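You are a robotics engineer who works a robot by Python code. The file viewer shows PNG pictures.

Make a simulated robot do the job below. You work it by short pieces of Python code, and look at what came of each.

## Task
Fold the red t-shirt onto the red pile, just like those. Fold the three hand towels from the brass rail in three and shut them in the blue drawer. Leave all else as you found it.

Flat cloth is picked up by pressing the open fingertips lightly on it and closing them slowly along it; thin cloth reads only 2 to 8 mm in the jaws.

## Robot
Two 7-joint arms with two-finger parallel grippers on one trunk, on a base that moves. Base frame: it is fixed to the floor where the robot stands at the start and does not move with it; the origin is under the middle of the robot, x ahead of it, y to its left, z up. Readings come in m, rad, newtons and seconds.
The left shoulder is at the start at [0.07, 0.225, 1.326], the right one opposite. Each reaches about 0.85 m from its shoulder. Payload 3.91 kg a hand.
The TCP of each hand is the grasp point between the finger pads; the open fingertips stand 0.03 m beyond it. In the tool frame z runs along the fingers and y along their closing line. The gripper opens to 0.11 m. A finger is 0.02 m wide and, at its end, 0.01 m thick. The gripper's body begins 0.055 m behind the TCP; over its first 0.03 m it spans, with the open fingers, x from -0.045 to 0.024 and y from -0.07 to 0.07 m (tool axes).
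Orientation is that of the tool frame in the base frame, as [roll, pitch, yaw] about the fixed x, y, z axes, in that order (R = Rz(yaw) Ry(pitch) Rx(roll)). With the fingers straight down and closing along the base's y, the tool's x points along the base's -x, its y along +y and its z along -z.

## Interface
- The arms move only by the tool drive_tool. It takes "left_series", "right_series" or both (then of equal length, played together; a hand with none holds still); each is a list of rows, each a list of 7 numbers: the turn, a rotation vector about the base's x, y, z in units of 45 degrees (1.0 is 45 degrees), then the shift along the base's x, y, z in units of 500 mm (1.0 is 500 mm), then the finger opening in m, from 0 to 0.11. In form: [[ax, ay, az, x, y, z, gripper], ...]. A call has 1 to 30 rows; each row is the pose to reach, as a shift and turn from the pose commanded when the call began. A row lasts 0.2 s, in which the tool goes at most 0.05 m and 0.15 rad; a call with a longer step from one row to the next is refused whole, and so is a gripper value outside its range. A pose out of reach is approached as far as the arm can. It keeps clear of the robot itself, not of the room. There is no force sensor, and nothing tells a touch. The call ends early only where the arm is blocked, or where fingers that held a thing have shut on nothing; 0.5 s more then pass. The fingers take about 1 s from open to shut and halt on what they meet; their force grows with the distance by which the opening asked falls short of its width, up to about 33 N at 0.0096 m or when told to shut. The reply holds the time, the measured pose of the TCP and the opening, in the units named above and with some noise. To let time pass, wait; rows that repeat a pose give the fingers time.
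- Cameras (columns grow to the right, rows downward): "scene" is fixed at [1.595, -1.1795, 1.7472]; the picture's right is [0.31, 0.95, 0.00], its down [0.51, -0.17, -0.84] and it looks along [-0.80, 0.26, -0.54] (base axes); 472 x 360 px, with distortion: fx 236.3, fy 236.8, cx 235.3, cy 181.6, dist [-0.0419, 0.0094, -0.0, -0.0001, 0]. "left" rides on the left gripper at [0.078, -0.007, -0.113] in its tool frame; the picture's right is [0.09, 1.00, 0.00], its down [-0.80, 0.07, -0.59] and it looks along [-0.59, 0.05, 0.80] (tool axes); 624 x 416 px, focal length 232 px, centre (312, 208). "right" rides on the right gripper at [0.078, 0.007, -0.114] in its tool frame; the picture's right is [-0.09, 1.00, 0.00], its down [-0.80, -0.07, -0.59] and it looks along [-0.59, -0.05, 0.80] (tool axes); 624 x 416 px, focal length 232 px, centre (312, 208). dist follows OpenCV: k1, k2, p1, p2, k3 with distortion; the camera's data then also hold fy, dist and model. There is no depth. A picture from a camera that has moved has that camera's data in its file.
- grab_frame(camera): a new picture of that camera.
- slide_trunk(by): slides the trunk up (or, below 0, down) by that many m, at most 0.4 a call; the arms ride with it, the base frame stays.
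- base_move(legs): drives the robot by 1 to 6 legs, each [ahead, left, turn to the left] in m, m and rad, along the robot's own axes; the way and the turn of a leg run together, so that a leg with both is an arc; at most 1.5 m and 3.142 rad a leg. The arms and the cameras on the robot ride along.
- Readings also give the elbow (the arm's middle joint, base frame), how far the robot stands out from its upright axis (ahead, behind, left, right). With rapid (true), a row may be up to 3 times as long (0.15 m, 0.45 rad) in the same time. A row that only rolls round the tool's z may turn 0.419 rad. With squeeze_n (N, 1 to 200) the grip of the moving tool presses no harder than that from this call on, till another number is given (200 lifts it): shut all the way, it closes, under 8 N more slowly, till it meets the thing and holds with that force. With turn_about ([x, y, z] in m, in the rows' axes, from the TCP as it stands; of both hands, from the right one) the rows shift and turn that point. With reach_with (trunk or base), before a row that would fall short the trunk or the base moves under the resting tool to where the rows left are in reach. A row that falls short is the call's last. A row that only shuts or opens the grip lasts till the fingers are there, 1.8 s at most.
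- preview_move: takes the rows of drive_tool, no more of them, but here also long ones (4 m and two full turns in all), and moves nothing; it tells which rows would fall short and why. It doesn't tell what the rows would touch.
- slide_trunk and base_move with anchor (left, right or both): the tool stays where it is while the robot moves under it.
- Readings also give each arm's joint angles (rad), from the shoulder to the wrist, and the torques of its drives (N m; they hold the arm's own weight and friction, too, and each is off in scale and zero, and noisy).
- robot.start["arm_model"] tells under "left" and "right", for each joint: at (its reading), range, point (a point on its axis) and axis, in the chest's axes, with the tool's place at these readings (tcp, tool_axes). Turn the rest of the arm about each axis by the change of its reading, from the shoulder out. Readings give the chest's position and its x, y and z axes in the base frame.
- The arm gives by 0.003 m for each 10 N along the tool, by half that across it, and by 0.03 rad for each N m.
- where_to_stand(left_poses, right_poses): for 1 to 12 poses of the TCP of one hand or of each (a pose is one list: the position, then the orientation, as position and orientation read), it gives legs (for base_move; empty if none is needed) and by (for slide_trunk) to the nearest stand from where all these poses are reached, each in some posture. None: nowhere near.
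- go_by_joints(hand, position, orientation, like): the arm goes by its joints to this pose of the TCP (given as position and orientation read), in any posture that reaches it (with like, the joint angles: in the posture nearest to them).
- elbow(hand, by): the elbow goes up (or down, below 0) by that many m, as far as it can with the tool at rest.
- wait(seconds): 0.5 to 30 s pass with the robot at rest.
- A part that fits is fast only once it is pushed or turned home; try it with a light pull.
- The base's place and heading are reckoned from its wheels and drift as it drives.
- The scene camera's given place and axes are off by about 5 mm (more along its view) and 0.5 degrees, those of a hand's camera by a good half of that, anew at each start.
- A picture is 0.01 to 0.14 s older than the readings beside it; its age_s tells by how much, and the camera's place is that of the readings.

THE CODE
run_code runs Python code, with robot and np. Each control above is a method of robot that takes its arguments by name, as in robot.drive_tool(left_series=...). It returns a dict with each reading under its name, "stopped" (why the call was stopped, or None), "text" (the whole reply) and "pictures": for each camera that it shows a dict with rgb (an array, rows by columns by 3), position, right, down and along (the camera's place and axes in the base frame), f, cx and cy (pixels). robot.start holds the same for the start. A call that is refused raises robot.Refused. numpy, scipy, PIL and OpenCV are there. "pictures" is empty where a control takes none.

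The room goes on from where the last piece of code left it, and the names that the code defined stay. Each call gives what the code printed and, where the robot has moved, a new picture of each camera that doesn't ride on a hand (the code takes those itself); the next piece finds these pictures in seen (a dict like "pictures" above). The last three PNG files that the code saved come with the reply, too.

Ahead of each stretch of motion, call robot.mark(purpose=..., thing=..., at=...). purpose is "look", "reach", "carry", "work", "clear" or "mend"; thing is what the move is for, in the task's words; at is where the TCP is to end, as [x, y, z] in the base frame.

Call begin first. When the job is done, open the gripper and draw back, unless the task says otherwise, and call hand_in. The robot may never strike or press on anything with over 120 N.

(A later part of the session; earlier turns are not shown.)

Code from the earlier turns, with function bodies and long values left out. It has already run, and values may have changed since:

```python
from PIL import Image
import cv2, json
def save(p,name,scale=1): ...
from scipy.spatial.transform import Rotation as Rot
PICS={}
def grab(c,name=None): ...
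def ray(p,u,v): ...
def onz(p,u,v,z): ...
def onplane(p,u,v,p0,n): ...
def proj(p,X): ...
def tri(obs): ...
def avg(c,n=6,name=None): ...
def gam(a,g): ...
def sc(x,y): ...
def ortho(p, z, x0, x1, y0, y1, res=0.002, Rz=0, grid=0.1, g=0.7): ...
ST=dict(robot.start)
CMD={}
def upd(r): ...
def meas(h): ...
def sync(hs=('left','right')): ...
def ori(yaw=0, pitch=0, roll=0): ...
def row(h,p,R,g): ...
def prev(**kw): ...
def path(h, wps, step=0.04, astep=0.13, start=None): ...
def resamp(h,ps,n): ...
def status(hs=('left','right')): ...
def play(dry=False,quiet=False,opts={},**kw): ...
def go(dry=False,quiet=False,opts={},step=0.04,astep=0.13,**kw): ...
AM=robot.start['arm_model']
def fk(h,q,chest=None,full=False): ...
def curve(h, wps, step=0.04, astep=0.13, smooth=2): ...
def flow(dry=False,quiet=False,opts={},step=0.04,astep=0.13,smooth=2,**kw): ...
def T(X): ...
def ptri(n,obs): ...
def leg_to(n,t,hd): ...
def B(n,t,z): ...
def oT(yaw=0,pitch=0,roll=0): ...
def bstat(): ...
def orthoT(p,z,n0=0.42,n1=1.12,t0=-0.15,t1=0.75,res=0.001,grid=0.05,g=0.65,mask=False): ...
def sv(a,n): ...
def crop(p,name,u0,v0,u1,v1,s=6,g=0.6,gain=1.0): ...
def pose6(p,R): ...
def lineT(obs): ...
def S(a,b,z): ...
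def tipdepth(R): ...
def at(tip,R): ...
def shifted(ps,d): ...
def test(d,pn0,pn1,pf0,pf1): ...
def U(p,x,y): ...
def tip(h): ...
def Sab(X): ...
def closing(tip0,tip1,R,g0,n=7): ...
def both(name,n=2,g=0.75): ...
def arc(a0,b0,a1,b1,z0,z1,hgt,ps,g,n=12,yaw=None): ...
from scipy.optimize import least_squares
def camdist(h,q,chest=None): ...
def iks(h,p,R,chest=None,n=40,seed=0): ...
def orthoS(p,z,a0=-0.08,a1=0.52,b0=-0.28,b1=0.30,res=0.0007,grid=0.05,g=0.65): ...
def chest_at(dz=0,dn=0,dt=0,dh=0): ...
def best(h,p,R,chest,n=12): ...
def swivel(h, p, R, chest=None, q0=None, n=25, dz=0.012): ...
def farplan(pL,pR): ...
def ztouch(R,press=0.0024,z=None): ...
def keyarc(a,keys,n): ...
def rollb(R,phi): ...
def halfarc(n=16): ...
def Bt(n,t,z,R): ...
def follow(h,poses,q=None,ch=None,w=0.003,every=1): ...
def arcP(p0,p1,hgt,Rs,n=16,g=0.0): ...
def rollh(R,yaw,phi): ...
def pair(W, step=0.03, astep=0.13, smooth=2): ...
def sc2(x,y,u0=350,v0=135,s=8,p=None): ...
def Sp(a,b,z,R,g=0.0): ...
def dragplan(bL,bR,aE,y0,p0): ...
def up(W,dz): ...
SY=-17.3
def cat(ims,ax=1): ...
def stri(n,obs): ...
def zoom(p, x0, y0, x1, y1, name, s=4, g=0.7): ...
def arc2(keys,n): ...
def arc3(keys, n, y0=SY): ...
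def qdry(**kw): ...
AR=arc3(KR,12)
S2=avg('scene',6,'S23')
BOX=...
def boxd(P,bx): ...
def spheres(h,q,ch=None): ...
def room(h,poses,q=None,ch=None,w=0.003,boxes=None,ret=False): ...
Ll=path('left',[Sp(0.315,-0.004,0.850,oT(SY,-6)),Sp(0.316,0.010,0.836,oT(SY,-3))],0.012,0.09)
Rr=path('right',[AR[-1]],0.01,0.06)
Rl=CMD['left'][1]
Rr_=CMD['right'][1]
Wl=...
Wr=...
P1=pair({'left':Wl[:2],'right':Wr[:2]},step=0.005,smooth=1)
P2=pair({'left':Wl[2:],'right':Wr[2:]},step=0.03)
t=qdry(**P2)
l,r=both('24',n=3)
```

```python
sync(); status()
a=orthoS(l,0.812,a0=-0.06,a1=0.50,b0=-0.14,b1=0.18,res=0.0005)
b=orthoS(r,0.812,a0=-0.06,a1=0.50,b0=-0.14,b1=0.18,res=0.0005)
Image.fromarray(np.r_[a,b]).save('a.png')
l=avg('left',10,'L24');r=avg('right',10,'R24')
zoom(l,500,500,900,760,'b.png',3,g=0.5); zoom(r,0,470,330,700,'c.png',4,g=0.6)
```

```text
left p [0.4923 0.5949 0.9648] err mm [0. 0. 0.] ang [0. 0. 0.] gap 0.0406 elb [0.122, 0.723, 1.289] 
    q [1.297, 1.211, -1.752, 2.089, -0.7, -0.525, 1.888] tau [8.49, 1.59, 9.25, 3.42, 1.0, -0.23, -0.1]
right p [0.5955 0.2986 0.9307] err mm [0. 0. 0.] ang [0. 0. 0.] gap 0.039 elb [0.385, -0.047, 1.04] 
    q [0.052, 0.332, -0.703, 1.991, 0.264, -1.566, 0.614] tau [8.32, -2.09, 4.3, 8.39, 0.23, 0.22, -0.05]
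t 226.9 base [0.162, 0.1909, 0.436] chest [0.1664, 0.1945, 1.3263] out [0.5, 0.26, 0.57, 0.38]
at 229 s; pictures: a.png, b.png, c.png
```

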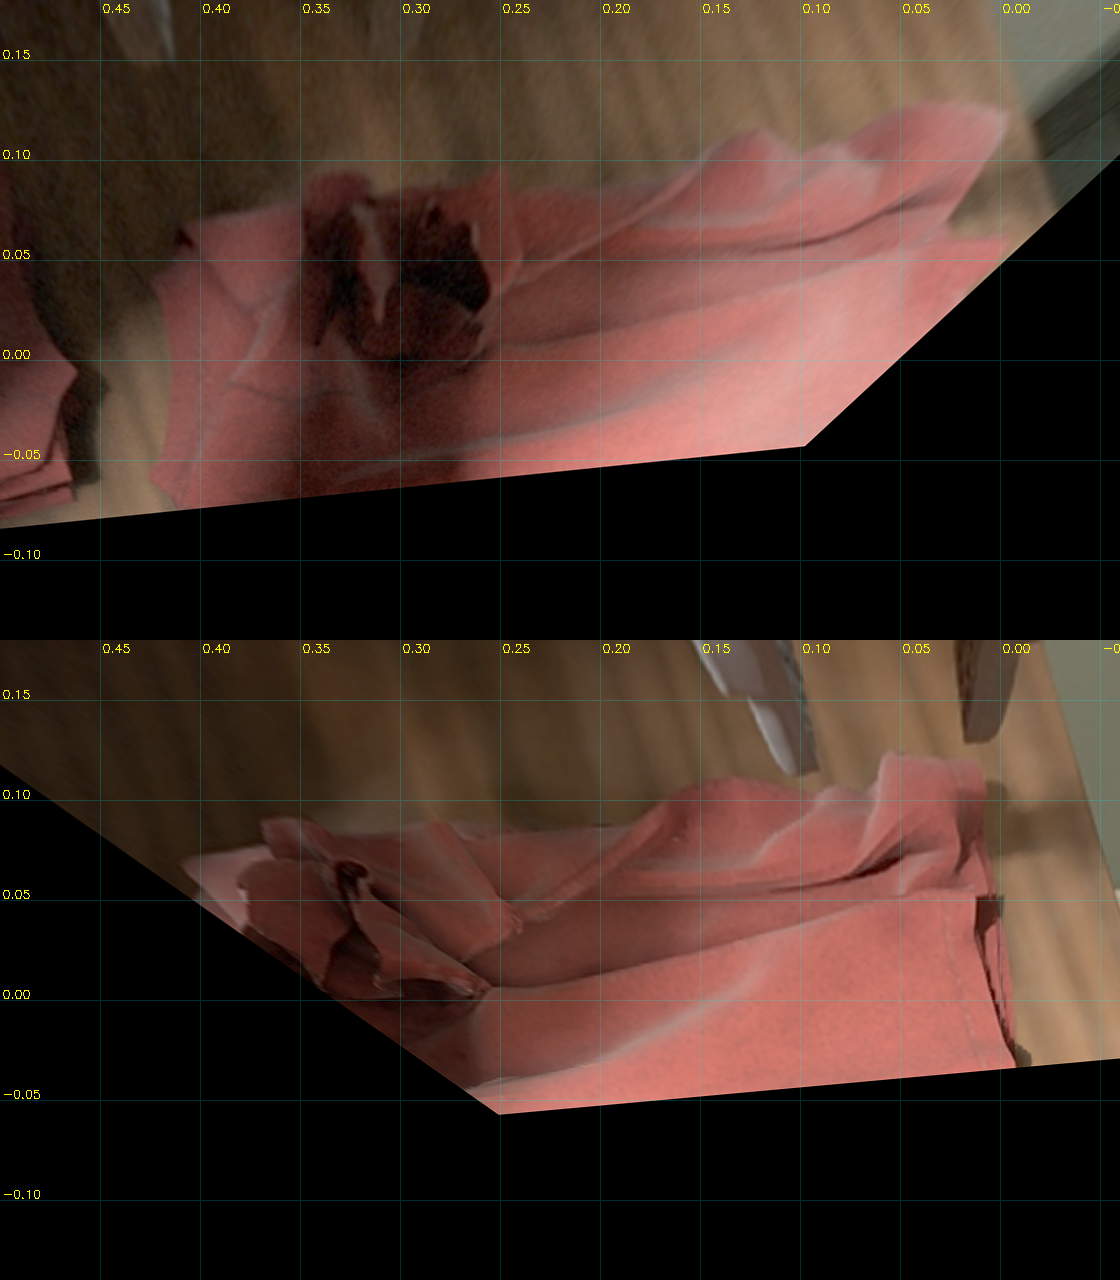

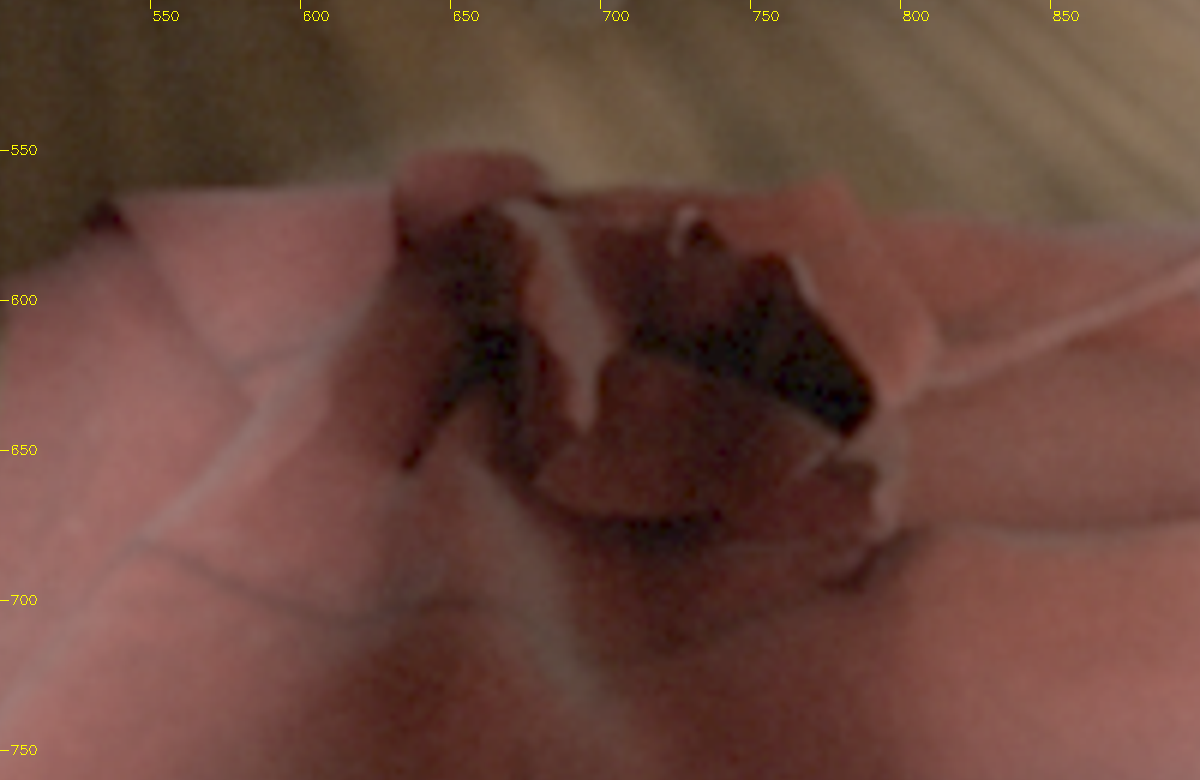

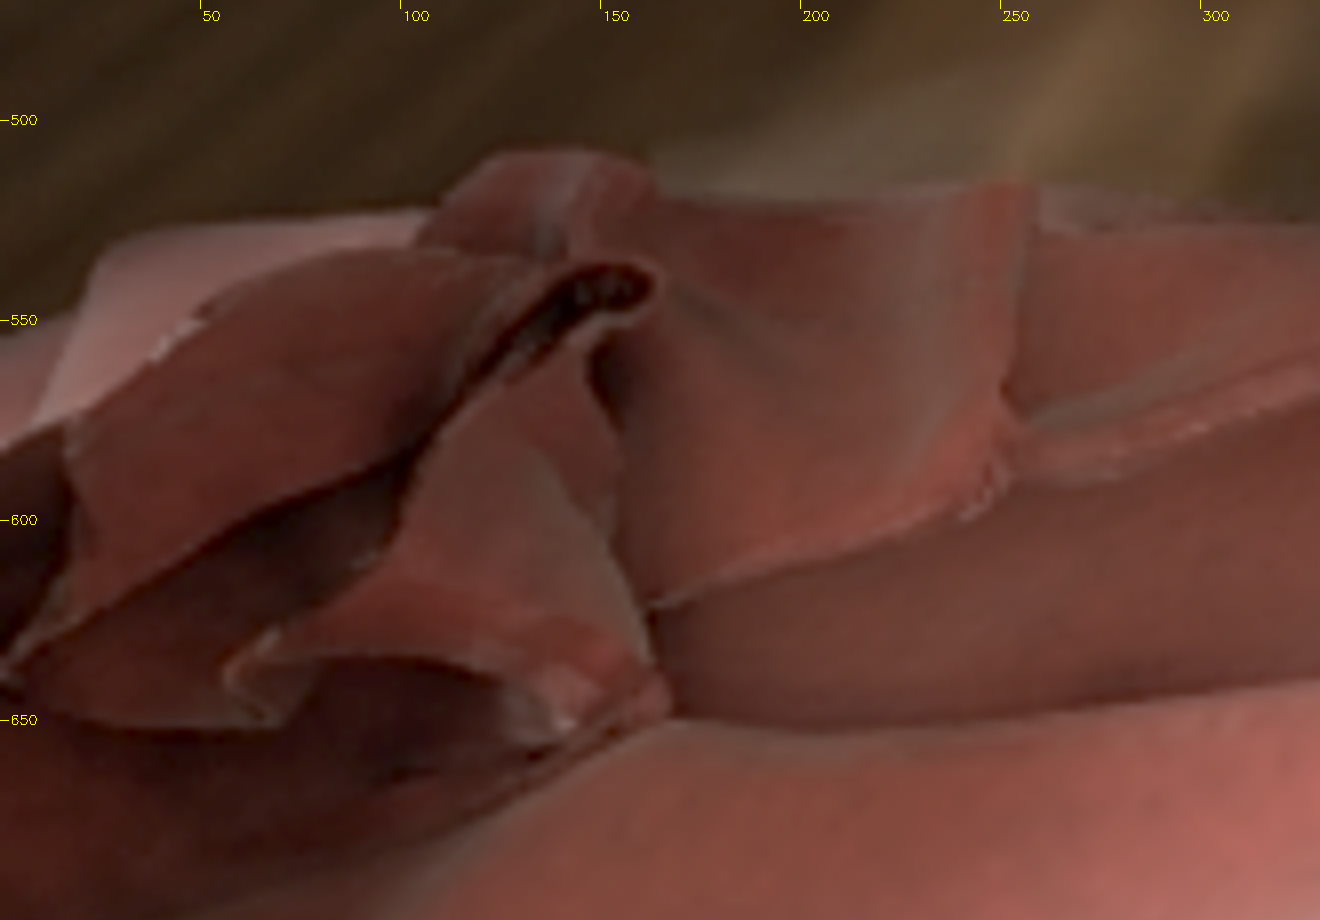

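```python
print(AM['left']['range']);print(AM['right']['range'])
L23,R23=PICS['L23'],PICS['R23']
for n_,p,xy,z in [('near hem corner',R23,(765,570),0.807),('near shoulder',L23,(385,668),0.812),('near collar tip',L23,(358,592),0.805),('far collar tip',L23,(412,382),0.805),
  ('near edge',L23,(480,681),0.81),('near edge',L23,(700,686),0.81),('near edge',L23,(1000,696),0.81),('near edge',L23,(1200,696),0.81),('near edge R',R23,(440,815),0.81),('flap top',L23,(400,625),0.815),('flap top',L23,(440,567),0.82),
  ('pile collar tip',L23,(298,490),0.825),('far shoulder',l,(535,566),0.813),('far collar tip',l,(500,598),0.805),('near collar tip',l,(420,780),0.805),('pile collar tip',l,(401,654),0.825),('pile tip old',PICS['L20'],(398,603),0.825)]:
    X=onz(p,*U(p,*xy)[1:],z); print(n_,Sab(X).round(3),T(X).round(3))
stri('cuff top',[U(l,730,570),U(r,163,541)])
stri('cuff tip',[U(l,695,642),U(r,2,637)])
stri('hem flap corner',[U(l,1236,641),U(r,703,597)])
Image.fromarray(orthoS(L23,0.812,a0=0.1,a1=0.50,b0=-0.14,b1=0.12,res=0.0004)).save('a.png')
```

```text
[[-1.15192, 2.96706], [-0.40143, 2.56563], [-2.56563, 2.56563], [0.03491, 2.51327], [-1.46608, 1.46608], [-2.00713, 2.00713], [-3.00197, 3.00197]]
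[[-1.15192, 2.96706], [-0.40143, 2.56563], [-2.56563, 2.56563], [0.03491, 2.51327], [-1.46608, 1.46608], [-2.00713, 2.00713], [-3.00197, 3.00197]]
near hem corner [-0.01  -0.058  0.807] [ 0.574 -0.009  0.807]
near shoulder [ 0.4   -0.085  0.812] [0.671 0.39  0.812]
near collar tip [ 0.423 -0.059  0.805] [0.702 0.404 0.805]
far collar tip [0.425 0.04  0.805] [0.797 0.376 0.805]
near edge [ 0.363 -0.086  0.81 ] [0.658 0.355 0.81 ]
near edge [ 0.278 -0.08   0.81 ] [0.639 0.272 0.81 ]
near edge [ 0.165 -0.073  0.81 ] [0.612 0.162 0.81 ]
near edge [ 0.091 -0.066  0.81 ] [0.596 0.09  0.81 ]
near edge R [ 0.134 -0.072  0.81 ] [0.604 0.132 0.81 ]
flap top [ 0.397 -0.069  0.815] [0.685 0.382 0.815]
flap top [ 0.384 -0.046  0.82 ] [0.703 0.363 0.82 ]
pile collar tip [ 0.449 -0.021  0.825] [0.746 0.417 0.825]
far shoulder [0.41  0.066 0.813] [0.817 0.355 0.813]
far collar tip [0.427 0.044 0.805] [0.801 0.377 0.805]
near collar tip [ 0.427 -0.056  0.805] [0.706 0.408 0.805]
pile collar tip [ 0.454 -0.015  0.825] [0.753 0.421 0.825]
pile tip old [ 0.455 -0.015  0.825] [0.754 0.422 0.825]
cuff top [0.29  0.052 0.833] [[np.float64(-0.2), np.float64(-2.0)], [np.float64(-0.2), np.float64(2.2)]]
cuff tip [ 0.313 -0.     0.831] [[np.float64(-0.5), np.float64(-3.5)], [np.float64(-1.1), np.float64(3.9)]]
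hem flap corner [0.013 0.046 0.823] [[np.float64(-0.8), np.float64(-1.1)], [np.float64(0.2), np.float64(1.2)]]
at 229 s; pictures: a.png
```

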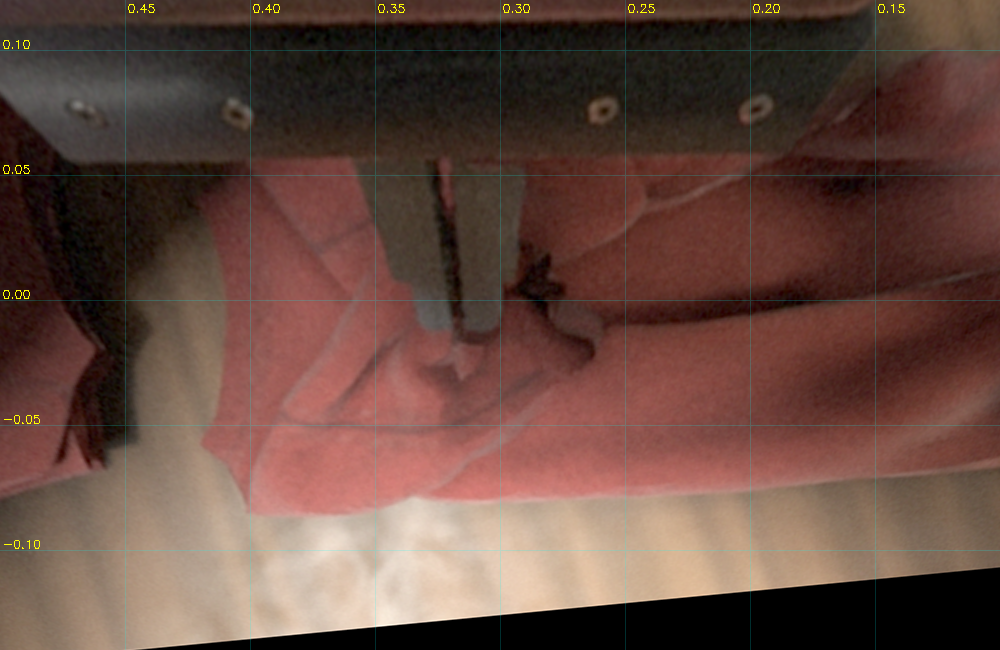

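```python
SY2=-13.0
def lean(R,phi): return rollh(R,SY2,phi)     # fingers tip toward the collar side
def halfplan(Rl0,Rl1,Rr0,Rr1,hgt=0.15):
    pl0=S(0.392,-0.072,ztouch(Rl0)); pr0=S(0.397,0.052,ztouch(Rr0))
    pl1=S(0.020,-0.042,0.838); pr1=S(0.032,0.082,0.842)
    ap={'left':[(at(pl0+[0,0,0.05],Rl0),Rl0,0.05),(at(pl0,Rl0),Rl0,0.05)],'right':[(at(S(0.30,0.05,0.91),Rr0),Rr0,0.05),(at(pr0+[0,0,0.05],Rr0),Rr0,0.05),(at(pr0,Rr0),Rr0,0.05)]}
    ap['left'].insert(0,(0.5*(ap['left'][0][0]+CMD['left'][0]),Rl0,0.05))
    P=pair(ap,step=0.045)
    return P,{'left':arcP(pl0,pl1,hgt,[Rl0,Rl1],14),'right':arcP(pr0,pr1,hgt,[Rr0,Rr1],14)}
for yl,pl_,yr,pr_ in [(-20,40,10,30),(-20,40,20,30),(-20,35,25,35),(-20,30,35,38),(-13,40,25,30),(-20,40,0,25)]:
    Rl0=oT(yl,pl_);Rr0=oT(yr,pr_)
    P,A=halfplan(Rl0,lean(oT(-13,pl_),25),Rr0,lean(oT(yr,pr_),35))
    print(yl,pl_,yr,pr_,len(P['left']),qdry(left=P['left']+A['left'],right=P['right']+A['right'])[:420],'\n')
```

```text
-20 40 10 30 10 right hand would fall short: row 8, 9, 10, 11, 12 (row 8: the arm would meet the robot's body; short by 0.019 m and 0.0 rad; another posture of the arm reaches the last pose; with reach_with the robot looks for a place from which the rows are in reach) 

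-20 40 20 30 10 right hand would fall short: row 9, 10, 11 (row 9: the arm would meet the robot's body; short by 0.035 m and 0.0 rad; another posture of the arm reaches the last pose; with reach_with the robot looks for a place from which the rows are in reach) 

-20 35 25 35 10 right hand would fall short: row 9, 10, 11 (row 9: the arm would meet the robot's body; short by 0.012 m and 0.0 rad; another posture of the arm reaches the last pose; with reach_with the robot looks for a place from which the rows are in reach) 

-20 30 35 38 10 right hand would fall short: row 10 (row 10: the arm would meet the robot's body; short by 0.029 m and 0.0 rad; another posture of the arm reaches the last pose; with reach_with the robot looks for a place from which the rows are in reach) 

-13 40 25 30 10 right hand would fall short: row 9, 10, 11 (row 9: the arm would meet the robot's body; short by 0.035 m and 0.0 rad; another posture of the arm reaches the last pose; with reach_with the robot looks for a place from which the rows are in reach) 

-20 40 0 25 10 right hand would fall short: row 7, 8, 9, 10, 11, 12, 13 (row 7: the arm would meet the robot's body; short by 0.02 m and 0.0 rad; another posture of the arm reaches the last pose; with reach_with the robot looks for a place from which the rows are in reach)
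at 229 s; pictures: scene
```

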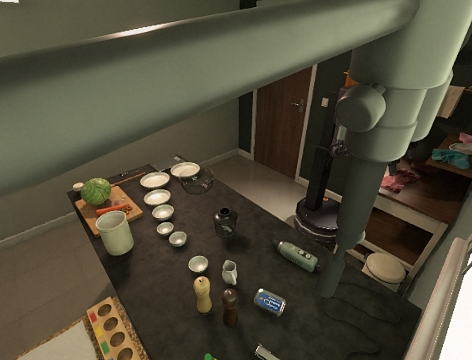

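```python
def halfplan(Rl0,Rl1,Rr0,Rr1,hgt=0.15,pn=(0.388,-0.075),pf=(0.395,0.055)):
    pl0=S(*pn,ztouch(Rl0)); pr0=S(*pf,ztouch(Rr0))
    pl1=S(0.022,-0.046,0.838); pr1=S(0.034,0.084,0.842)
    ap={'left':[(at(pl0+[0,0,0.05],Rl0),Rl0,0.05),(at(pl0,Rl0),Rl0,0.05)],'right':[(at(S(0.30,0.06,0.91),Rr0),Rr0,0.05),(at(pr0+[0,0,0.05],Rr0),Rr0,0.05),(at(pr0,Rr0),Rr0,0.05)]}
    ap['left'].insert(0,(0.5*(ap['left'][0][0]+CMD['left'][0]),Rl0,0.05))
    P=pair(ap,step=0.045)
    return P,{'left':arcP(pl0,pl1,hgt,[Rl0,Rl1],14),'right':arcP(pr0,pr1,hgt,[Rr0,Rr1],14)}
for yl,pl_,yr,pr_ in [(-20,45,25,30),(-30,45,25,30),(-30,40,30,30),(-25,45,35,30),(-25,45,45,30),(-25,45,55,25),(-30,45,15,20),(-20,45,30,20)]:
    Rl0=oT(yl,pl_);Rr0=oT(yr,pr_)
    P,A=halfplan(Rl0,lean(oT(-13,pl_-5),25),Rr0,lean(oT(yr,pr_),35))
    print(yl,pl_,yr,pr_,len(P['left']),qdry(left=P['left']+A['left'],right=P['right']+A['right'])[:260],'\n')
```

```text
-20 45 25 30 10 right hand would fall short: row 9, 10, 11 (row 9: the arm would meet the robot's body; short by 0.035 m and 0.0 rad; another posture of the arm reaches the last pose; with reach_with the robot looks for a place from which the rows are in reach) 

-30 45 25 30 10 right hand would fall short: row 9, 10, 11 (row 9: the arm would meet the robot's body; short by 0.035 m and 0.0 rad; another posture of the arm reaches the last pose; with reach_with the robot looks for a place from which the rows are in reach) 

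-30 40 30 30 10 right hand would fall short: row 9, 10, 11 (row 9: the arm would meet the robot's body; short by 0.023 m and 0.0 rad; another posture of the arm reaches the last pose; with reach_with the robot looks for a place from which the rows are in reach) 

-25 45 35 30 10 right hand would fall short: row 9, 10, 11 (row 9: the arm would meet the robot's body; short by 0.024 m and 0.0 rad; another posture of the arm reaches the last pose; with reach_with the robot looks for a place from which the rows are in reach) 

-25 45 45 30 11 right hand would fall short: row 10, 11, 12 (row 10: the arm would meet the robot's body; short by 0.012 m and 0.0 rad; another posture of the arm reaches the last pose; with reach_with the robot looks for a place from which the rows are in reach) 

-25 45 55 25 12 right hand would fall short: row 11, 12, 13 (row 11: the arm would meet the robot's body; short by 0.029 m and 0.0 rad; another posture of the arm reaches the last pose; with reach_with the robot looks for a place from which the rows are in reach) 

-30 45 15 20 10 right hand would fall short: row 8, 9, 10, 11, 12 (row 8: the arm would meet the robot's body; short by 0.039 m and 0.0 rad; another posture of the arm reaches the last pose; with reach_with the robot looks for a place from which the rows are in reach) 

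-20 45 30 20 10 right hand would fall short: row 8, 9, 10, 11, 12 (row 8: the arm would meet the robot's body; short by 0.029 m and 0.0 rad; another posture of the arm reaches the last pose; with reach_with the robot looks for a place from which the rows are in reach)
at 229 s; pictures: scene
```

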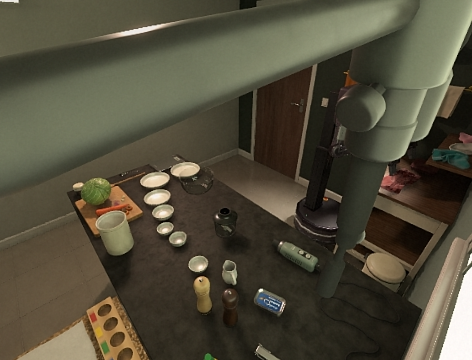

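```python
for yl,pl_,yr,pr_ in [(-20,40,10,42),(-20,40,20,42),(-20,35,30,42),(-25,35,0,45),(-25,35,20,38)]:
    Rl0=oT(yl,pl_);Rr0=oT(yr,pr_)
    P,A=halfplan(Rl0,lean(oT(-13,pl_-5),25),Rr0,lean(oT(yr,pr_),35))
    print(yl,pl_,yr,pr_,'both:',qdry(left=P['left']+A['left'],right=P['right']+A['right'])[:160],'\n   alone:',qdry(right=P['right']+A['right'])[:160])
follow('right',P['right'],every=3)
```

```text
-20 40 10 42 both: right hand would fall short: row 9, 10, 11 (row 9: the arm would meet the robot's body; short by 0.034 m and 0.0 rad; another posture of the arm reaches the las 
   alone: right hand would fall short: row 7, 8, 9, 10, 11, 12, 13 (row 7: the arm would meet the other arm; short by 0.024 m and 0.017 rad; another posture of the arm re
-20 40 20 42 both: right hand would fall short: row 9, 10, 11 (row 9: the arm would meet the robot's body; short by 0.011 m and 0.0 rad; another posture of the arm reaches the las 
   alone: right hand would fall short: row 8, 9, 10, 11, 12, 13 (row 8: the arm would meet the other arm; short by 0.039 m and 0.017 rad; another posture of the arm reach
-20 35 30 42 both: right hand would fall short: row 10 (row 10: the arm would meet the robot's body; short by 0.024 m and 0.0 rad; another posture of the arm reaches the last pose 
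   alone: right hand would fall short: row 8, 9, 10, 11, 12 (row 8: the arm would meet the robot's body; short by 0.011 m and 0.0 rad; another posture of the arm reaches 
-25 35 0 45 both: left hand would fall short: row 15, 16, 17, 18, 19, 20, 21, 22, 23, 24 (row 15: the arm would meet the other arm; short by 0.012 m and 0.017 rad; the last pose  
   alone: right hand would fall short: row 7, 8, 9, 10, 11, 12, 13, 14 (row 7: the arm would meet the other arm; short by 0.042 m and 0.035 rad; another posture of the ar
-25 35 20 38 both: right hand would fall short: row 9, 10, 11 (row 9: the arm would meet the robot's body; short by 0.022 m and 0.0 rad; another posture of the arm reaches the las 
   alone: right hand would fall short: row 7, 8, 9, 10, 11, 12, 13 (row 7: the arm would meet the robot's body; short by 0.005 m and 0.0 rad; another posture of the arm r
   [0.68 0.06 0.93] [ 0.14  0.28 -0.78  1.91  0.24 -1.51  0.62] elb [ 0.35 -0.19  1.04] cam 0.103 e 0.0
   [0.73 0.17 0.93] [ 0.34  0.1  -0.95  1.62  0.19 -1.32  0.6 ] elb [ 0.41 -0.13  1.05] cam 0.107 e 0.0
   [0.77 0.28 0.91] [ 0.51 -0.16 -1.04  1.17  0.16 -1.06  0.6 ] elb [ 0.45 -0.06  1.08] cam 0.11 e 0.0
   [0.78 0.34 0.83] [ 0.77 -0.4  -1.38  0.51 -0.12 -0.69  1.21] elb [0.49 0.02 1.14] cam 0.11 e 0.0106
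at 229 s; pictures: scene
```

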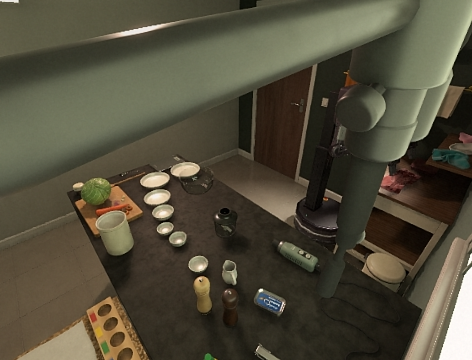

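```python
def chestT(n,t,hd,dz=0):
    return (B(n+0.003,t,1.3255+dz),Rot.from_euler('z',25+hd,degrees=True).as_matrix())
def track(h,poses,ch,q0):
    q=np.array(q0,float); lo,hi=np.array(AM[h]['range']).T; Q=[];E=[]
    for p,R,g in poses:
        qq=q.copy(); Rm=R.as_matrix()
        def f(x):
            P,M=fk(h,x,ch); return np.r_[P-p,0.2*Rot.from_matrix(M@Rm.T).as_rotvec(),0.003*(x-qq)]
        s=least_squares(f,np.clip(q,lo+0.031,hi-0.031),bounds=(lo+0.03,hi-0.03),max_nfev=25); q=s.x; Q.append(q);E.append(np.linalg.norm(s.fun[:6]))
    return Q,np.array(E)
def evalp(W,ch,q0=None,boxes=None,pr=True):
    res={};SP={}
    for h in W:
        Q,E=track(h,W[h],ch,(q0 or {}).get(h,ST[h+'_joint angles'])); best={}
        SP[h]=[spheres(h,q,ch) for q in Q]
        for i,sp in enumerate(SP[h]):
            for c,rad,nm in sp:
                for k,bx in (boxes or BOX).items():
                    d=boxd(T(c),bx)-rad
                    if k not in best or d<best[k][0]: best[k]=(round(float(d),3),nm,i)
        res[h]=Q
        if pr: print('  ',h,'err',E.max().round(4),'@',E.argmax(),'cam',round(min(camdist(h,q,ch) for q in Q),3),{k:v for k,v in best.items() if v[0]<0.04})
    if len(W)==2 and pr:
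        d=min((round(np.linalg.norm(a[0]-b[0])-a[1]-b[1],3),a[2],b[2],i) for i,(A_,B_) in enumerate(zip(SP['left'],SP['right'])) for a in A_ for b in B_)
        print('   arms',d)
    return res
def dragplan(Rl0,Rr0,n=10,lift=0.10):
    dy=Rot.from_euler('z',13,degrees=True)
    out={}
    for h,p0,p1,R in (('left',S(0.20,-0.06,0.808),B(0.734,0.615,0.84),Rl0),('right',S(0.21,0.07,0.808),B(0.864,0.615,0.84),Rr0)):
        o=[]
        for s in np.linspace(0,1,n):
            Rs=Rot.from_euler('z',13*min(1,2*s),degrees=True)*R
            o.append((at(p0+(p1-p0)*s+[0,0,lift*np.sin(np.pi*s)**0.6],Rs),Rs,0))
        out[h]=o
    return out
for bs in [(0.245,0.12,25,0),(0.25,0.125,35,0),(0.25,0.125,35,-0.08),(0.26,0.13,45,0),(0.26,0.13,45,-0.08)]:
    ch=chestT(*bs); print(bs)
    Rl0=oT(-18,40);Rr0=oT(22,32)
    P,A=halfplan(Rl0,lean(oT(-13,35),25),Rr0,lean(Rr0,35))
    W={h:P[h][-1:]*2+A[h][1::2] for h in A}
    Q=evalp(W,ch)
    D=dragplan(oT(12,35),oT(55,40))
    evalp(D,ch,{h:Q[h][-1] for h in Q})
```

```text
(0.245, 0.12, 25, 0)
   left err 0.0002 @ 5 cam 0.098 {'wall': (0.033, 'upper', 2)}
   right err 0.0002 @ 5 cam 0.106 {'table': (0.038, 'cam', 8)}
   arms (np.float64(0.026), 'hand', 'cam', 7)
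   left err 0.0001 @ 1 cam 0.11 {'wall': (0.019, 'hand', 9)}
   right err 0.0824 @ 9 cam 0.107 {'shelf': (0.022, 'wrist', 7)}
   arms (np.float64(-0.012), 'hand', 'hand', 9)
(0.25, 0.125, 35, 0)
   left err 0.0114 @ 8 cam 0.102 {}
   right err 0.0002 @ 4 cam 0.107 {'table': (0.038, 'cam', 8)}
   arms (np.float64(0.027), 'hand', 'cam', 6)
   left err 0.0001 @ 0 cam 0.106 {'wall': (0.019, 'hand', 9)}
   right err 0.0401 @ 9 cam 0.106 {'shelf': (0.014, 'fore', 8)}
   arms (np.float64(-0.004), 'hand', 'hand', 9)
(0.25, 0.125, 35, -0.08)
   left err 0.0343 @ 6 cam 0.095 {'wall': (0.033, 'upper', 2)}
   right err 0.0387 @ 7 cam 0.079 {'table': (0.039, 'cam', 8)}
   arms (np.float64(-0.059), 'wrist', 'fore', 7)
   left err 0.0 @ 0 cam 0.095 {'wall': (0.019, 'hand', 9)}
   right err 0.1474 @ 4 cam 0.099 {'shelf': (0.032, 'wrist', 6), 'table': (0.02, 'cam', 0)}
   arms (np.float64(0.013), 'hand', 'fore', 0)
(0.26, 0.13, 45, 0)
   left err 0.0185 @ 8 cam 0.105 {}
   right err 0.0002 @ 4 cam 0.109 {'table': (0.038, 'cam', 8)}
   arms (np.float64(0.027), 'hand', 'cam', 6)
   left err 0.0001 @ 0 cam 0.103 {'wall': (0.019, 'hand', 9)}
   right err 0.0007 @ 9 cam 0.106 {'shelf': (0.005, 'wrist', 7)}
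   arms (np.float64(0.019), 'hand', 'hand', 4)
(0.26, 0.13, 45, -0.08)
   left err 0.0262 @ 8 cam 0.086 {}
   right err 0.0586 @ 7 cam 0.077 {}
   arms (np.float64(-0.066), 'fore', 'upper', 7)
   left err 0.0 @ 0 cam 0.096 {'wall': (0.019, 'hand', 9)}
   right err 0.1038 @ 4 cam 0.098 {'shelf': (0.032, 'wrist', 6)}
   arms (np.float64(-0.002), 'hand', 'fore', 0)
at 229 s; pictures: none, as the robot has not moved
```

```python
lg=leg_to(0.243,0.12,25); print(lg)
robot.mark(purpose='reach',thing='red t-shirt (shoulders)',at=[float(x) for x in S(0.39,-0.075,0.83)])
r_=robot.base_move(legs=[lg],anchor='both'); print(r_['stopped']); upd(r_); sync(); status(); bstat()
for yl,pl_,yr,pr_ in [(-18,40,10,30),(-18,40,22,32),(-18,45,15,25),(-18,40,30,32)]:
    Rl0=oT(yl,pl_);Rr0=oT(yr,pr_)
    P,A=halfplan(Rl0,lean(oT(-13,35),25),Rr0,lean(Rr0,35))
    print(yl,pl_,yr,pr_,len(P['left']),qdry(left=P['left']+A['left'],right=P['right']+A['right'])[:400])
```

```text
[0.01862253710246731, 0.01182569287606386, 0.43666462599716477]
None
left p [0.4937 0.5922 0.9654] err mm [0. 0. 0.] ang [0. 0. 0.] gap 0.0406 elb [0.103, 0.697, 1.261] 
    q [1.335, 0.55, -1.726, 1.78, -0.805, -0.457, 1.859] tau [12.45, -1.11, 10.34, 2.38, 1.09, -0.15, -0.14]
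right p [0.5965 0.2957 0.93  ] err mm [0. 0. 0.] ang [0. 0. 0.] gap 0.039 elb [0.407, -0.06, 1.086] 
    q [-0.553, 0.463, -0.213, 2.327, 0.48, -1.447, 0.539] tau [2.21, 2.54, 3.35, 8.32, 0.18, 0.3, -0.03]
t 233.1 base [0.1689, 0.208, 0.872] chest [0.1739, 0.2137, 1.3266] out [0.54, 0.26, 0.43, 0.43]
base T [0.241  0.1171 0.    ] 24.961919735407783
left T [0.6977 0.3281 0.9654] elbow T [0.3879 0.5882 1.261 ]
right T [0.6656 0.0159 0.93  ] elbow T [ 0.3435 -0.2264  1.086 ]
-18 40 10 30 10 left hand would fall short: row 23, 24 (row 23: the arm would meet the robot's body; short by 0.034 m and 0.035 rad; no clear posture reaches the last pose from here; it does with the base -0.071 m ahead and -0.071 to the left; it does with the tool turned by [-0.244, -0.297, -0.349] rad about the base axes; with reach_with the robot looks for a place from which the rows are in reach)
-18 40 22 32 10 left hand would fall short: row 23, 24 (row 23: the arm would meet the robot's body; short by 0.034 m and 0.035 rad; no clear posture reaches the last pose from here; it does with the base -0.071 m ahead and -0.071 to the left; it does with the tool turned by [-0.244, -0.297, -0.349] rad about the base axes; with reach_with the robot looks for a place from which the rows are in reach)
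-18 45 15 25 10 left hand would fall short: row 23, 24 (row 23: the arm would meet the robot's body; short by 0.032 m and 0.035 rad; no clear posture reaches the last pose from here; it does with the base -0.071 m ahead and -0.071 to the left; it does with the tool turned by [-0.244, -0.297, -0.349] rad about the base axes; with reach_with the robot looks for a place from which the rows are in reach)
-18 40 30 32 10 left hand would fall short: row 23, 24 (row 23: the arm would meet the robot's body; short by 0.034 m and 0.035 rad; no clear posture reaches the last pose from here; it does with the base -0.071 m ahead and -0.071 to the left; it does with the tool turned by [-0.244, -0.297, -0.349] rad about the base axes; with reach_with the robot looks for a place from which the rows are in reach)
at 234 s; pictures: scene
```

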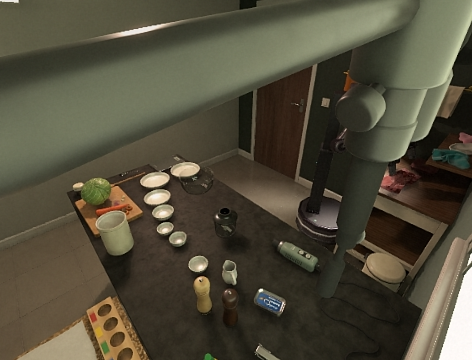

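```python
for ye,pe,le in [(-13,20,25),(-13,25,15),(-13,10,25),(-25,25,20),(0,20,25),(-13,35,10),(-25,35,20),(-13,15,35),(-30,25,30)]:
    Rl0=oT(-18,40);Rr0=oT(12,30)
    P,A=halfplan(Rl0,lean(oT(ye,pe),le),Rr0,lean(oT(15,22),38))
    print(ye,pe,le,qdry(left=P['left']+A['left'],right=P['right']+A['right'])[:200])
```

```text
-13 20 25 left hand would fall short: row 21, 22, 23, 24 (row 21: the arm would meet the robot's body; short by 0.013 m and 0.017 rad; no clear posture reaches the last pose from here; it does with the base 0.0
-13 25 15 left hand would fall short: row 22, 23, 24 (row 22: the arm would meet the robot's body; short by 0.009 m and 0.0 rad; no clear posture reaches the last pose from here; it does with the base 0.0 m ahe
-13 10 25 left hand would fall short: row 20, 21, 22, 23, 24 (row 20: the arm would meet the robot's body; short by 0.008 m and 0.017 rad; no clear posture reaches the last pose from here; it does with the base
-25 25 20 left hand would fall short: row 22, 23, 24 (row 22: the arm would meet the robot's body; short by 0.01 m and 0.017 rad; no clear posture reaches the last pose from here; it does with the base 0.0 m ah
0 20 25 left hand would fall short: row 21, 22, 23, 24 (row 21: the arm would meet the robot's body; short by 0.025 m and 0.035 rad; no clear posture reaches the last pose from here; it does with the base 0.0
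-13 35 10 every row is in reach
-25 35 20 left hand would fall short: row 24 (row 24: the arm would meet the robot's body; short by 0.006 m and 0.0 rad; no clear posture reaches the last pose from here; it does with the base -0.071 m ahead an
-13 15 35 left hand would fall short: row 21, 22, 23, 24 (row 21: the arm would meet the robot's body; short by 0.037 m and 0.052 rad; no clear posture reaches the last pose from here; it does with the base 0.0
-30 25 30 left hand would fall short: row 22, 23, 24 (row 22: the arm would meet the robot's body; short by 0.032 m and 0.035 rad; no clear posture reaches the last pose from here; it does with the base 0.0 m a
at 234 s; pictures: scene
```

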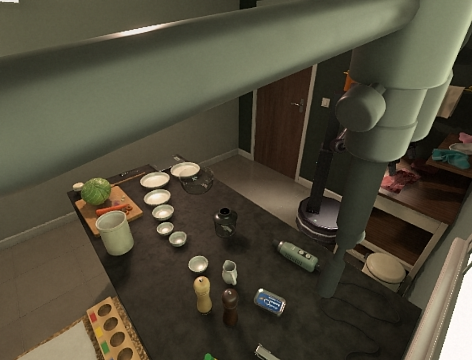

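```python
for ye,pe,le in [(-25,42,18),(-20,45,20),(-25,45,25),(-30,45,20),(-22,42,12)]:
    Rl0=oT(-18,40);Rr0=oT(12,30);Rl1=lean(oT(ye,pe),le);Rr1=lean(oT(15,22),38)
    P,A=halfplan(Rl0,Rl1,Rr0,Rr1)
    ex={'left':[Sp(0.0,-0.046,0.834,Rl1,0.03),Sp(-0.02,-0.046,0.834,Rl1,0.03)],'right':[Sp(0.01,0.084,0.838,Rr1,0.03),Sp(-0.01,0.084,0.838,Rr1,0.03)]}
    print(ye,pe,le,qdry(left=P['left']+A['left']+ex['left'],right=P['right']+A['right']+ex['right'])[:200])
```

```text
-25 42 18 left hand would fall short: row 25, 26 (row 25: the arm would meet the robot's body; short by 0.006 m and 0.0 rad; no clear posture reaches the last pose from here; it does with the base -0.071 m ahea
-20 45 20 left hand would fall short: row 25, 26 (row 25: the arm would meet the robot's body; short by 0.024 m and 0.0 rad; no clear posture reaches the last pose from here; it does with the base -0.071 m ahea
-25 45 25 left hand would fall short: row 25, 26 (row 25: the arm would meet the robot's body; short by 0.024 m and 0.0 rad; no clear posture reaches the last pose from here; it does with the base -0.071 m ahea
-30 45 20 left hand would fall short: row 26 (row 26: the arm would meet the robot's body; short by 0.014 m and 0.0 rad; no clear posture reaches the last pose from here; it does with the base -0.071 m ahead an
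-22 42 12 left hand would fall short: row 26 (row 26: the arm would meet the robot's body; short by 0.015 m and 0.0 rad; no clear posture reaches the last pose from here; it does with the base -0.071 m ahead an
at 234 s; pictures: scene
```

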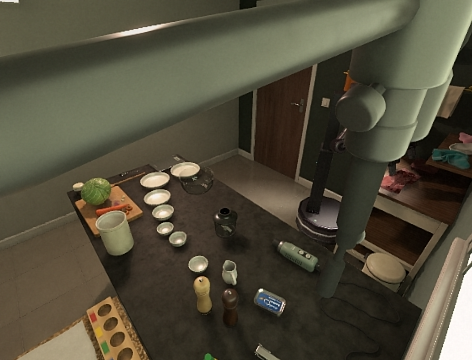

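```python
Rl0=lean(oT(-18,40),-3);Rr0=oT(10,30)
pl0=S(0.392,-0.067,ztouch(Rl0)); pr0=S(0.402,0.053,ztouch(Rr0))
ap={'left':[(at(S(0.385,-0.062,0.90),Rl0),Rl0,0.055),(at(pl0+[0,0,0.04],Rl0),Rl0,0.055)],
    'right':[(at(S(0.33,0.055,0.90),Rr0),Rr0,0.06),(at(pr0+[0,0,0.04],Rr0),Rr0,0.06)]}
P=pair(ap,step=0.04)
t=qdry(**P);print(t);room('left',P['left']);room('right',P['right'])
if 'fall short' not in t:
    robot.mark(purpose='reach',thing='red t-shirt (both shoulders)',at=[float(x) for x in at(pl0,Rl0)])
    play(**P); l,r=both('25',n=3)
```

```text
every row is in reach
left {'wall': (0.026, 'upper', 6)}
right {}
left p [0.4406 0.6315 0.8685] err mm [-1.4  1.6 -0. ] ang [ 0.001 -0.003 -0.   ] gap 0.0538 elb [0.028, 0.69, 1.218] 
    q [1.11, 0.757, -1.88, 1.712, -0.213, -0.356, 1.422] tau [11.52, 0.91, 9.17, 4.3, 1.41, 0.04, -0.05]
right p [0.5656 0.6504 0.8697] err mm [-1.1  1.9 -0.5] ang [-0.002 -0.002 -0.   ] gap 0.059 elb [0.482, 0.236, 1.065] 
    q [0.473, 0.042, -0.85, 1.218, 0.283, -1.248, 0.813] tau [16.74, -5.24, 4.99, 8.15, 0.41, 0.53, -0.08]
t 237.3 base [0.1689, 0.208, 0.872] chest [0.1732, 0.2163, 1.3265] out [0.62, 0.26, 0.49, 0.3]
at 238 s; pictures: scene, a.png, b.png
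```

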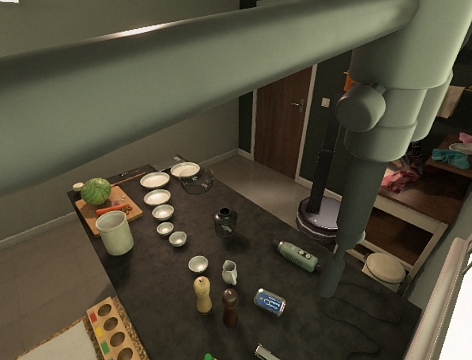

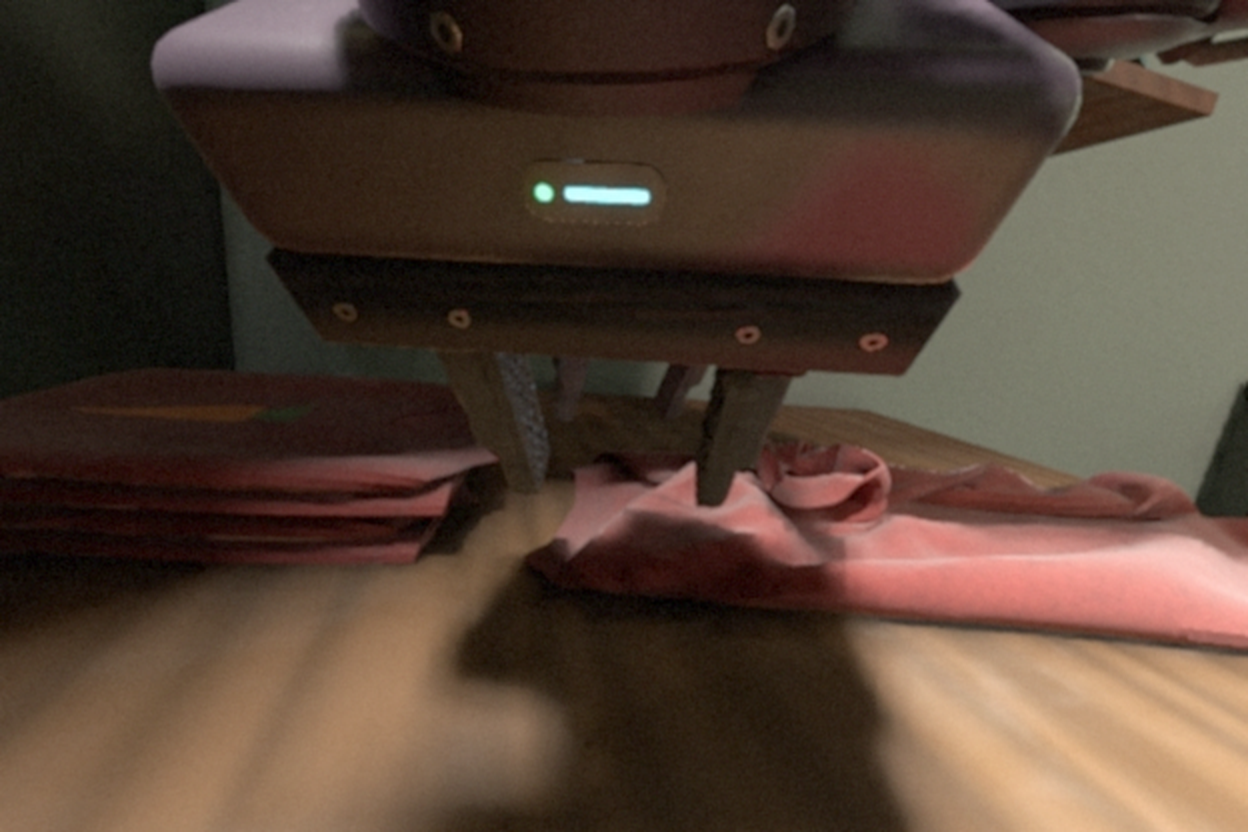

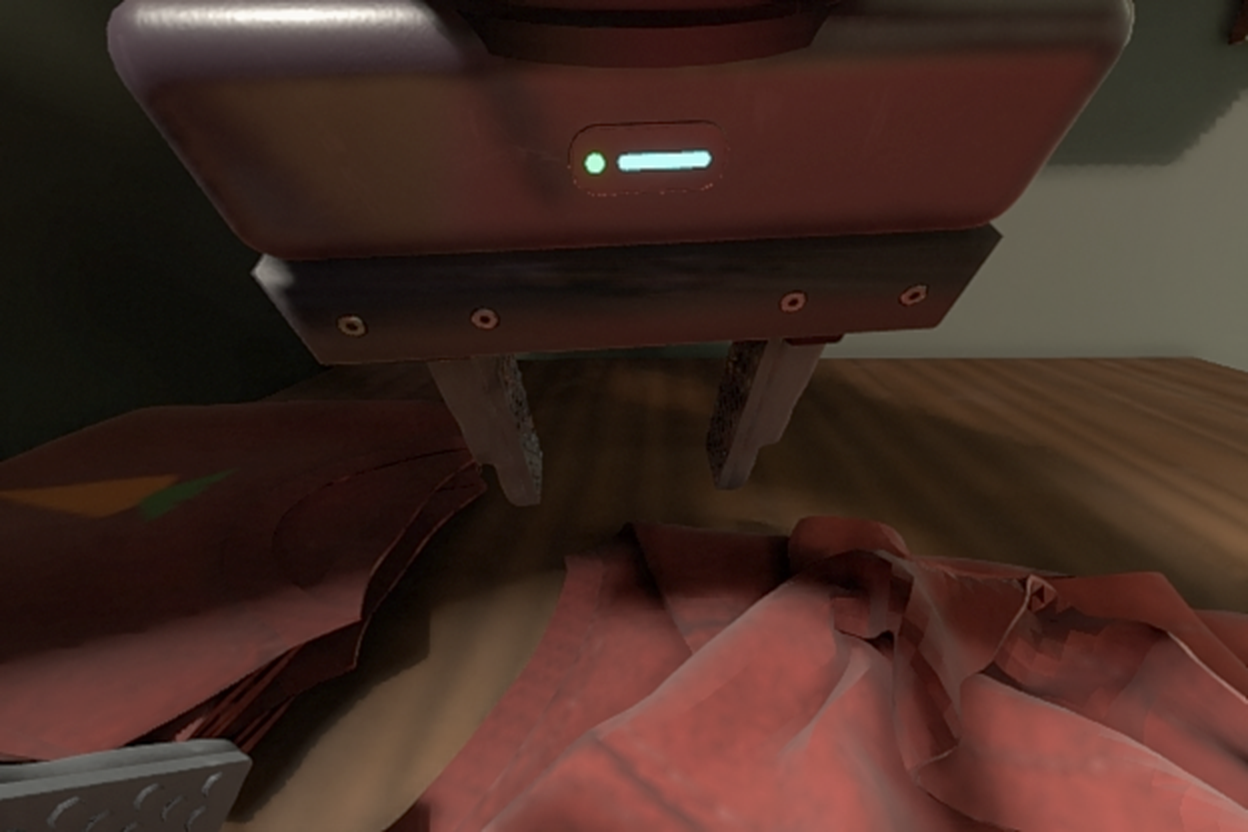

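```python
def ovl(p,pts,name,g=0.55):
    im=np.ascontiguousarray(np.array(Image.fromarray(np.ascontiguousarray(gam(p['rgb'],g)[::-1,::-1])).resize((1248,832),Image.BICUBIC)))
    for poly,col in pts:
        uv=proj(p,np.array(poly)); xy=np.c_[(623-uv[:,0])*2+0.5,(415-uv[:,1])*2+0.5].round().astype(np.int32)
        if len(xy)>1: cv2.polylines(im,[xy],True,col,1)
        else: cv2.circle(im,tuple(int(v) for v in xy[0]),4,col,1)
    Image.fromarray(im).save(name)
def tips(tp,R,g):
    M=R.as_matrix(); return [([tp+M@np.array([x,s*(g/2+y),0]) for x,y in ((-.01,0),(.01,0),(.01,.01),(-.01,.01))],(0,255,0)) for s in (-1,1)]
mk=[([S(0.41,0.066,0.813)],(255,255,0)),([S(0.426,0.042,0.805)],(255,255,0)),([S(0.425,-0.057,0.805)],(255,255,0)),([S(0.40,-0.085,0.812)],(255,255,0)),([S(0.455,-0.015,0.825)],(0,255,255))]
ovl(l,tips(pl0,Rl0,0.055)+mk,'a.png');ovl(r,tips(pr0,Rr0,0.06)+mk,'b.png')
```

```text
at 238 s; pictures: a.png, b.png
```

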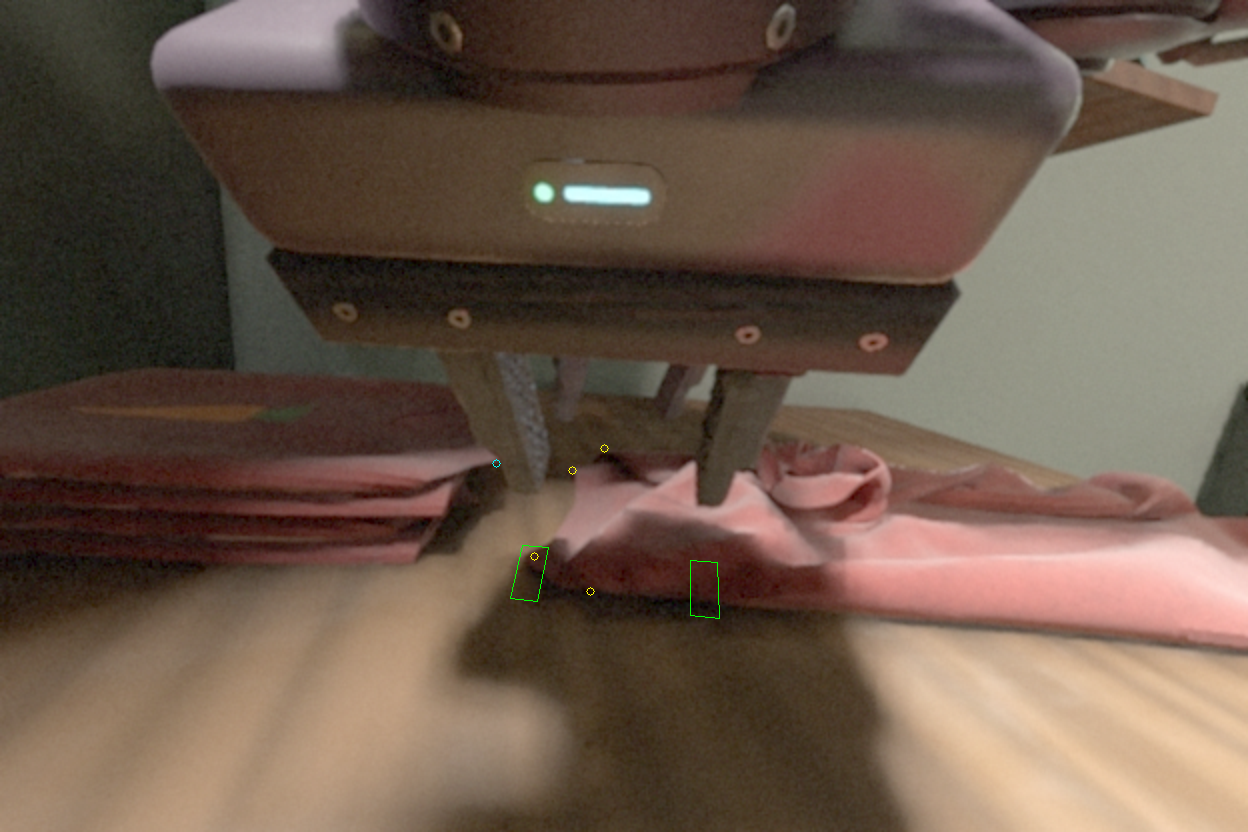

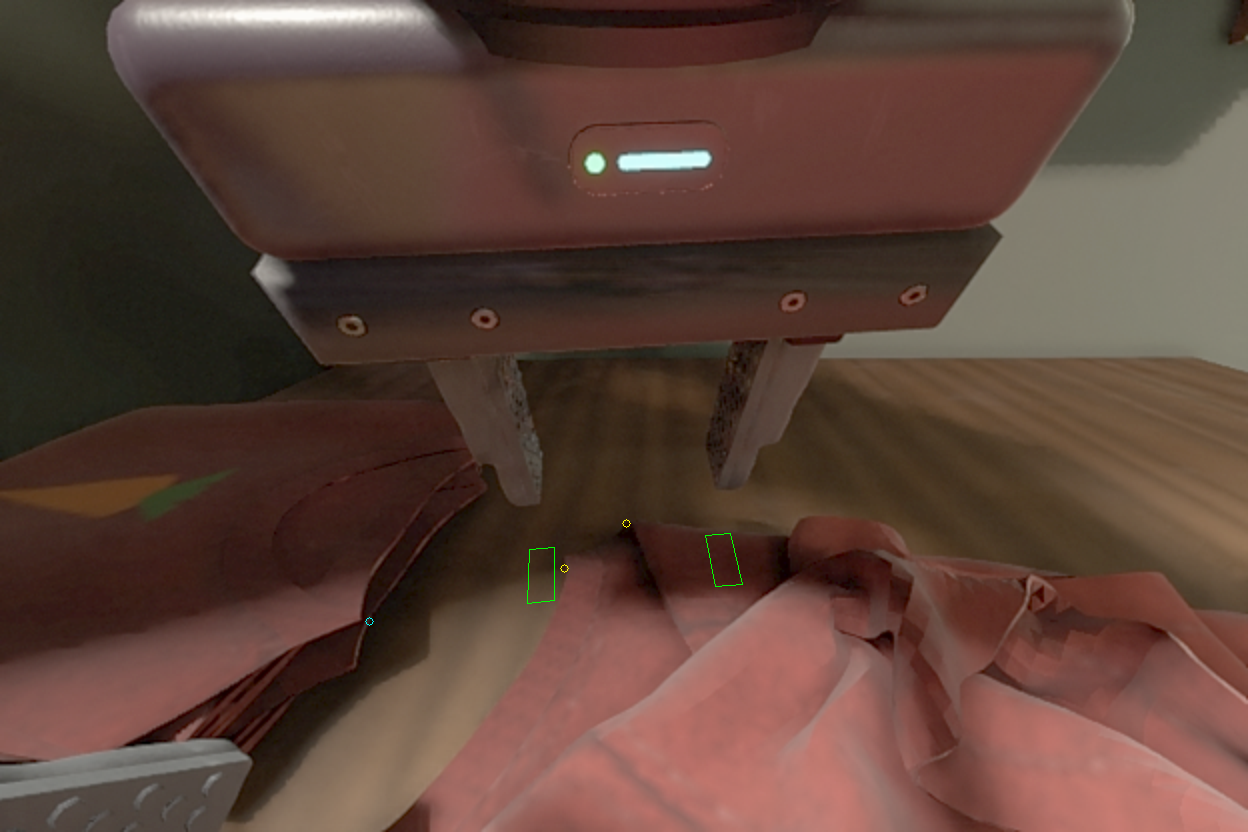

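```python
for xy in [(527,558),(560,585),(620,595),(705,603),(850,616),(1200,643)]: print(xy,Sab(onz(l,*U(l,*xy)[1:],0.805)).round(3))
pl0=S(0.397,-0.060,ztouch(Rl0)+0.0008); pr0=S(0.402,0.053,ztouch(Rr0))
dn={'left':[(at(pl0+[0,0,0.012],Rl0),Rl0,0.06),(at(pl0,Rl0),Rl0,0.06)],'right':[(at(pr0+[0,0,0.012],Rr0),Rr0,0.06),(at(pr0,Rr0),Rr0,0.06)]}
P=pair(dn,step=0.014,smooth=1)
cl=closing(pl0,pl0+S(0.008,0,0)-S(0,0,0),Rl0,0.06,7); cr=closing(pr0,pr0+S(0.008,0,0)-S(0,0,0),Rr0,0.06,7)
t=qdry(left=P['left']+cl,right=P['right']+cr);print(t)
if 'fall short' not in t:
    play(left=P['left']+cl,right=P['right']+cr); l,r=both('26',n=2)
```

```text
(527, 558) [ 0.427 -0.059  0.805]
(560, 585) [ 0.412 -0.074  0.805]
(620, 595) [ 0.39  -0.075  0.805]
(705, 603) [ 0.36  -0.073  0.805]
(850, 616) [ 0.307 -0.07   0.805]
(1200, 643) [ 0.171 -0.058  0.805]
every row is in reach
left p [0.4461 0.6443 0.8318] err mm [-1.1  0.5  2.5] ang [ 0.    -0.018 -0.001] gap 0.0045 elb [0.043, 0.683, 1.201] 
    q [1.058, 0.689, -1.906, 1.555, -0.129, -0.274, 1.386] tau [9.9, 1.99, 6.66, 2.07, 0.79, -0.46, -0.08]
right p [0.5647 0.6585 0.8338] err mm [-0.9  2.1  3.6] ang [-0.001  0.006  0.001] gap 0.0045 elb [0.47, 0.251, 1.068] 
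    q [0.489, -0.023, -0.834, 1.047, 0.267, -1.133, 0.829] tau [11.12, -5.18, 1.85, 5.84, -0.15, 0.33, 0.05]
t 241.2 base [0.1689, 0.208, 0.872] chest [0.1721, 0.2142, 1.326] out [0.62, 0.26, 0.48, 0.29]
at 241 s; pictures: scene, a.png, b.png
```

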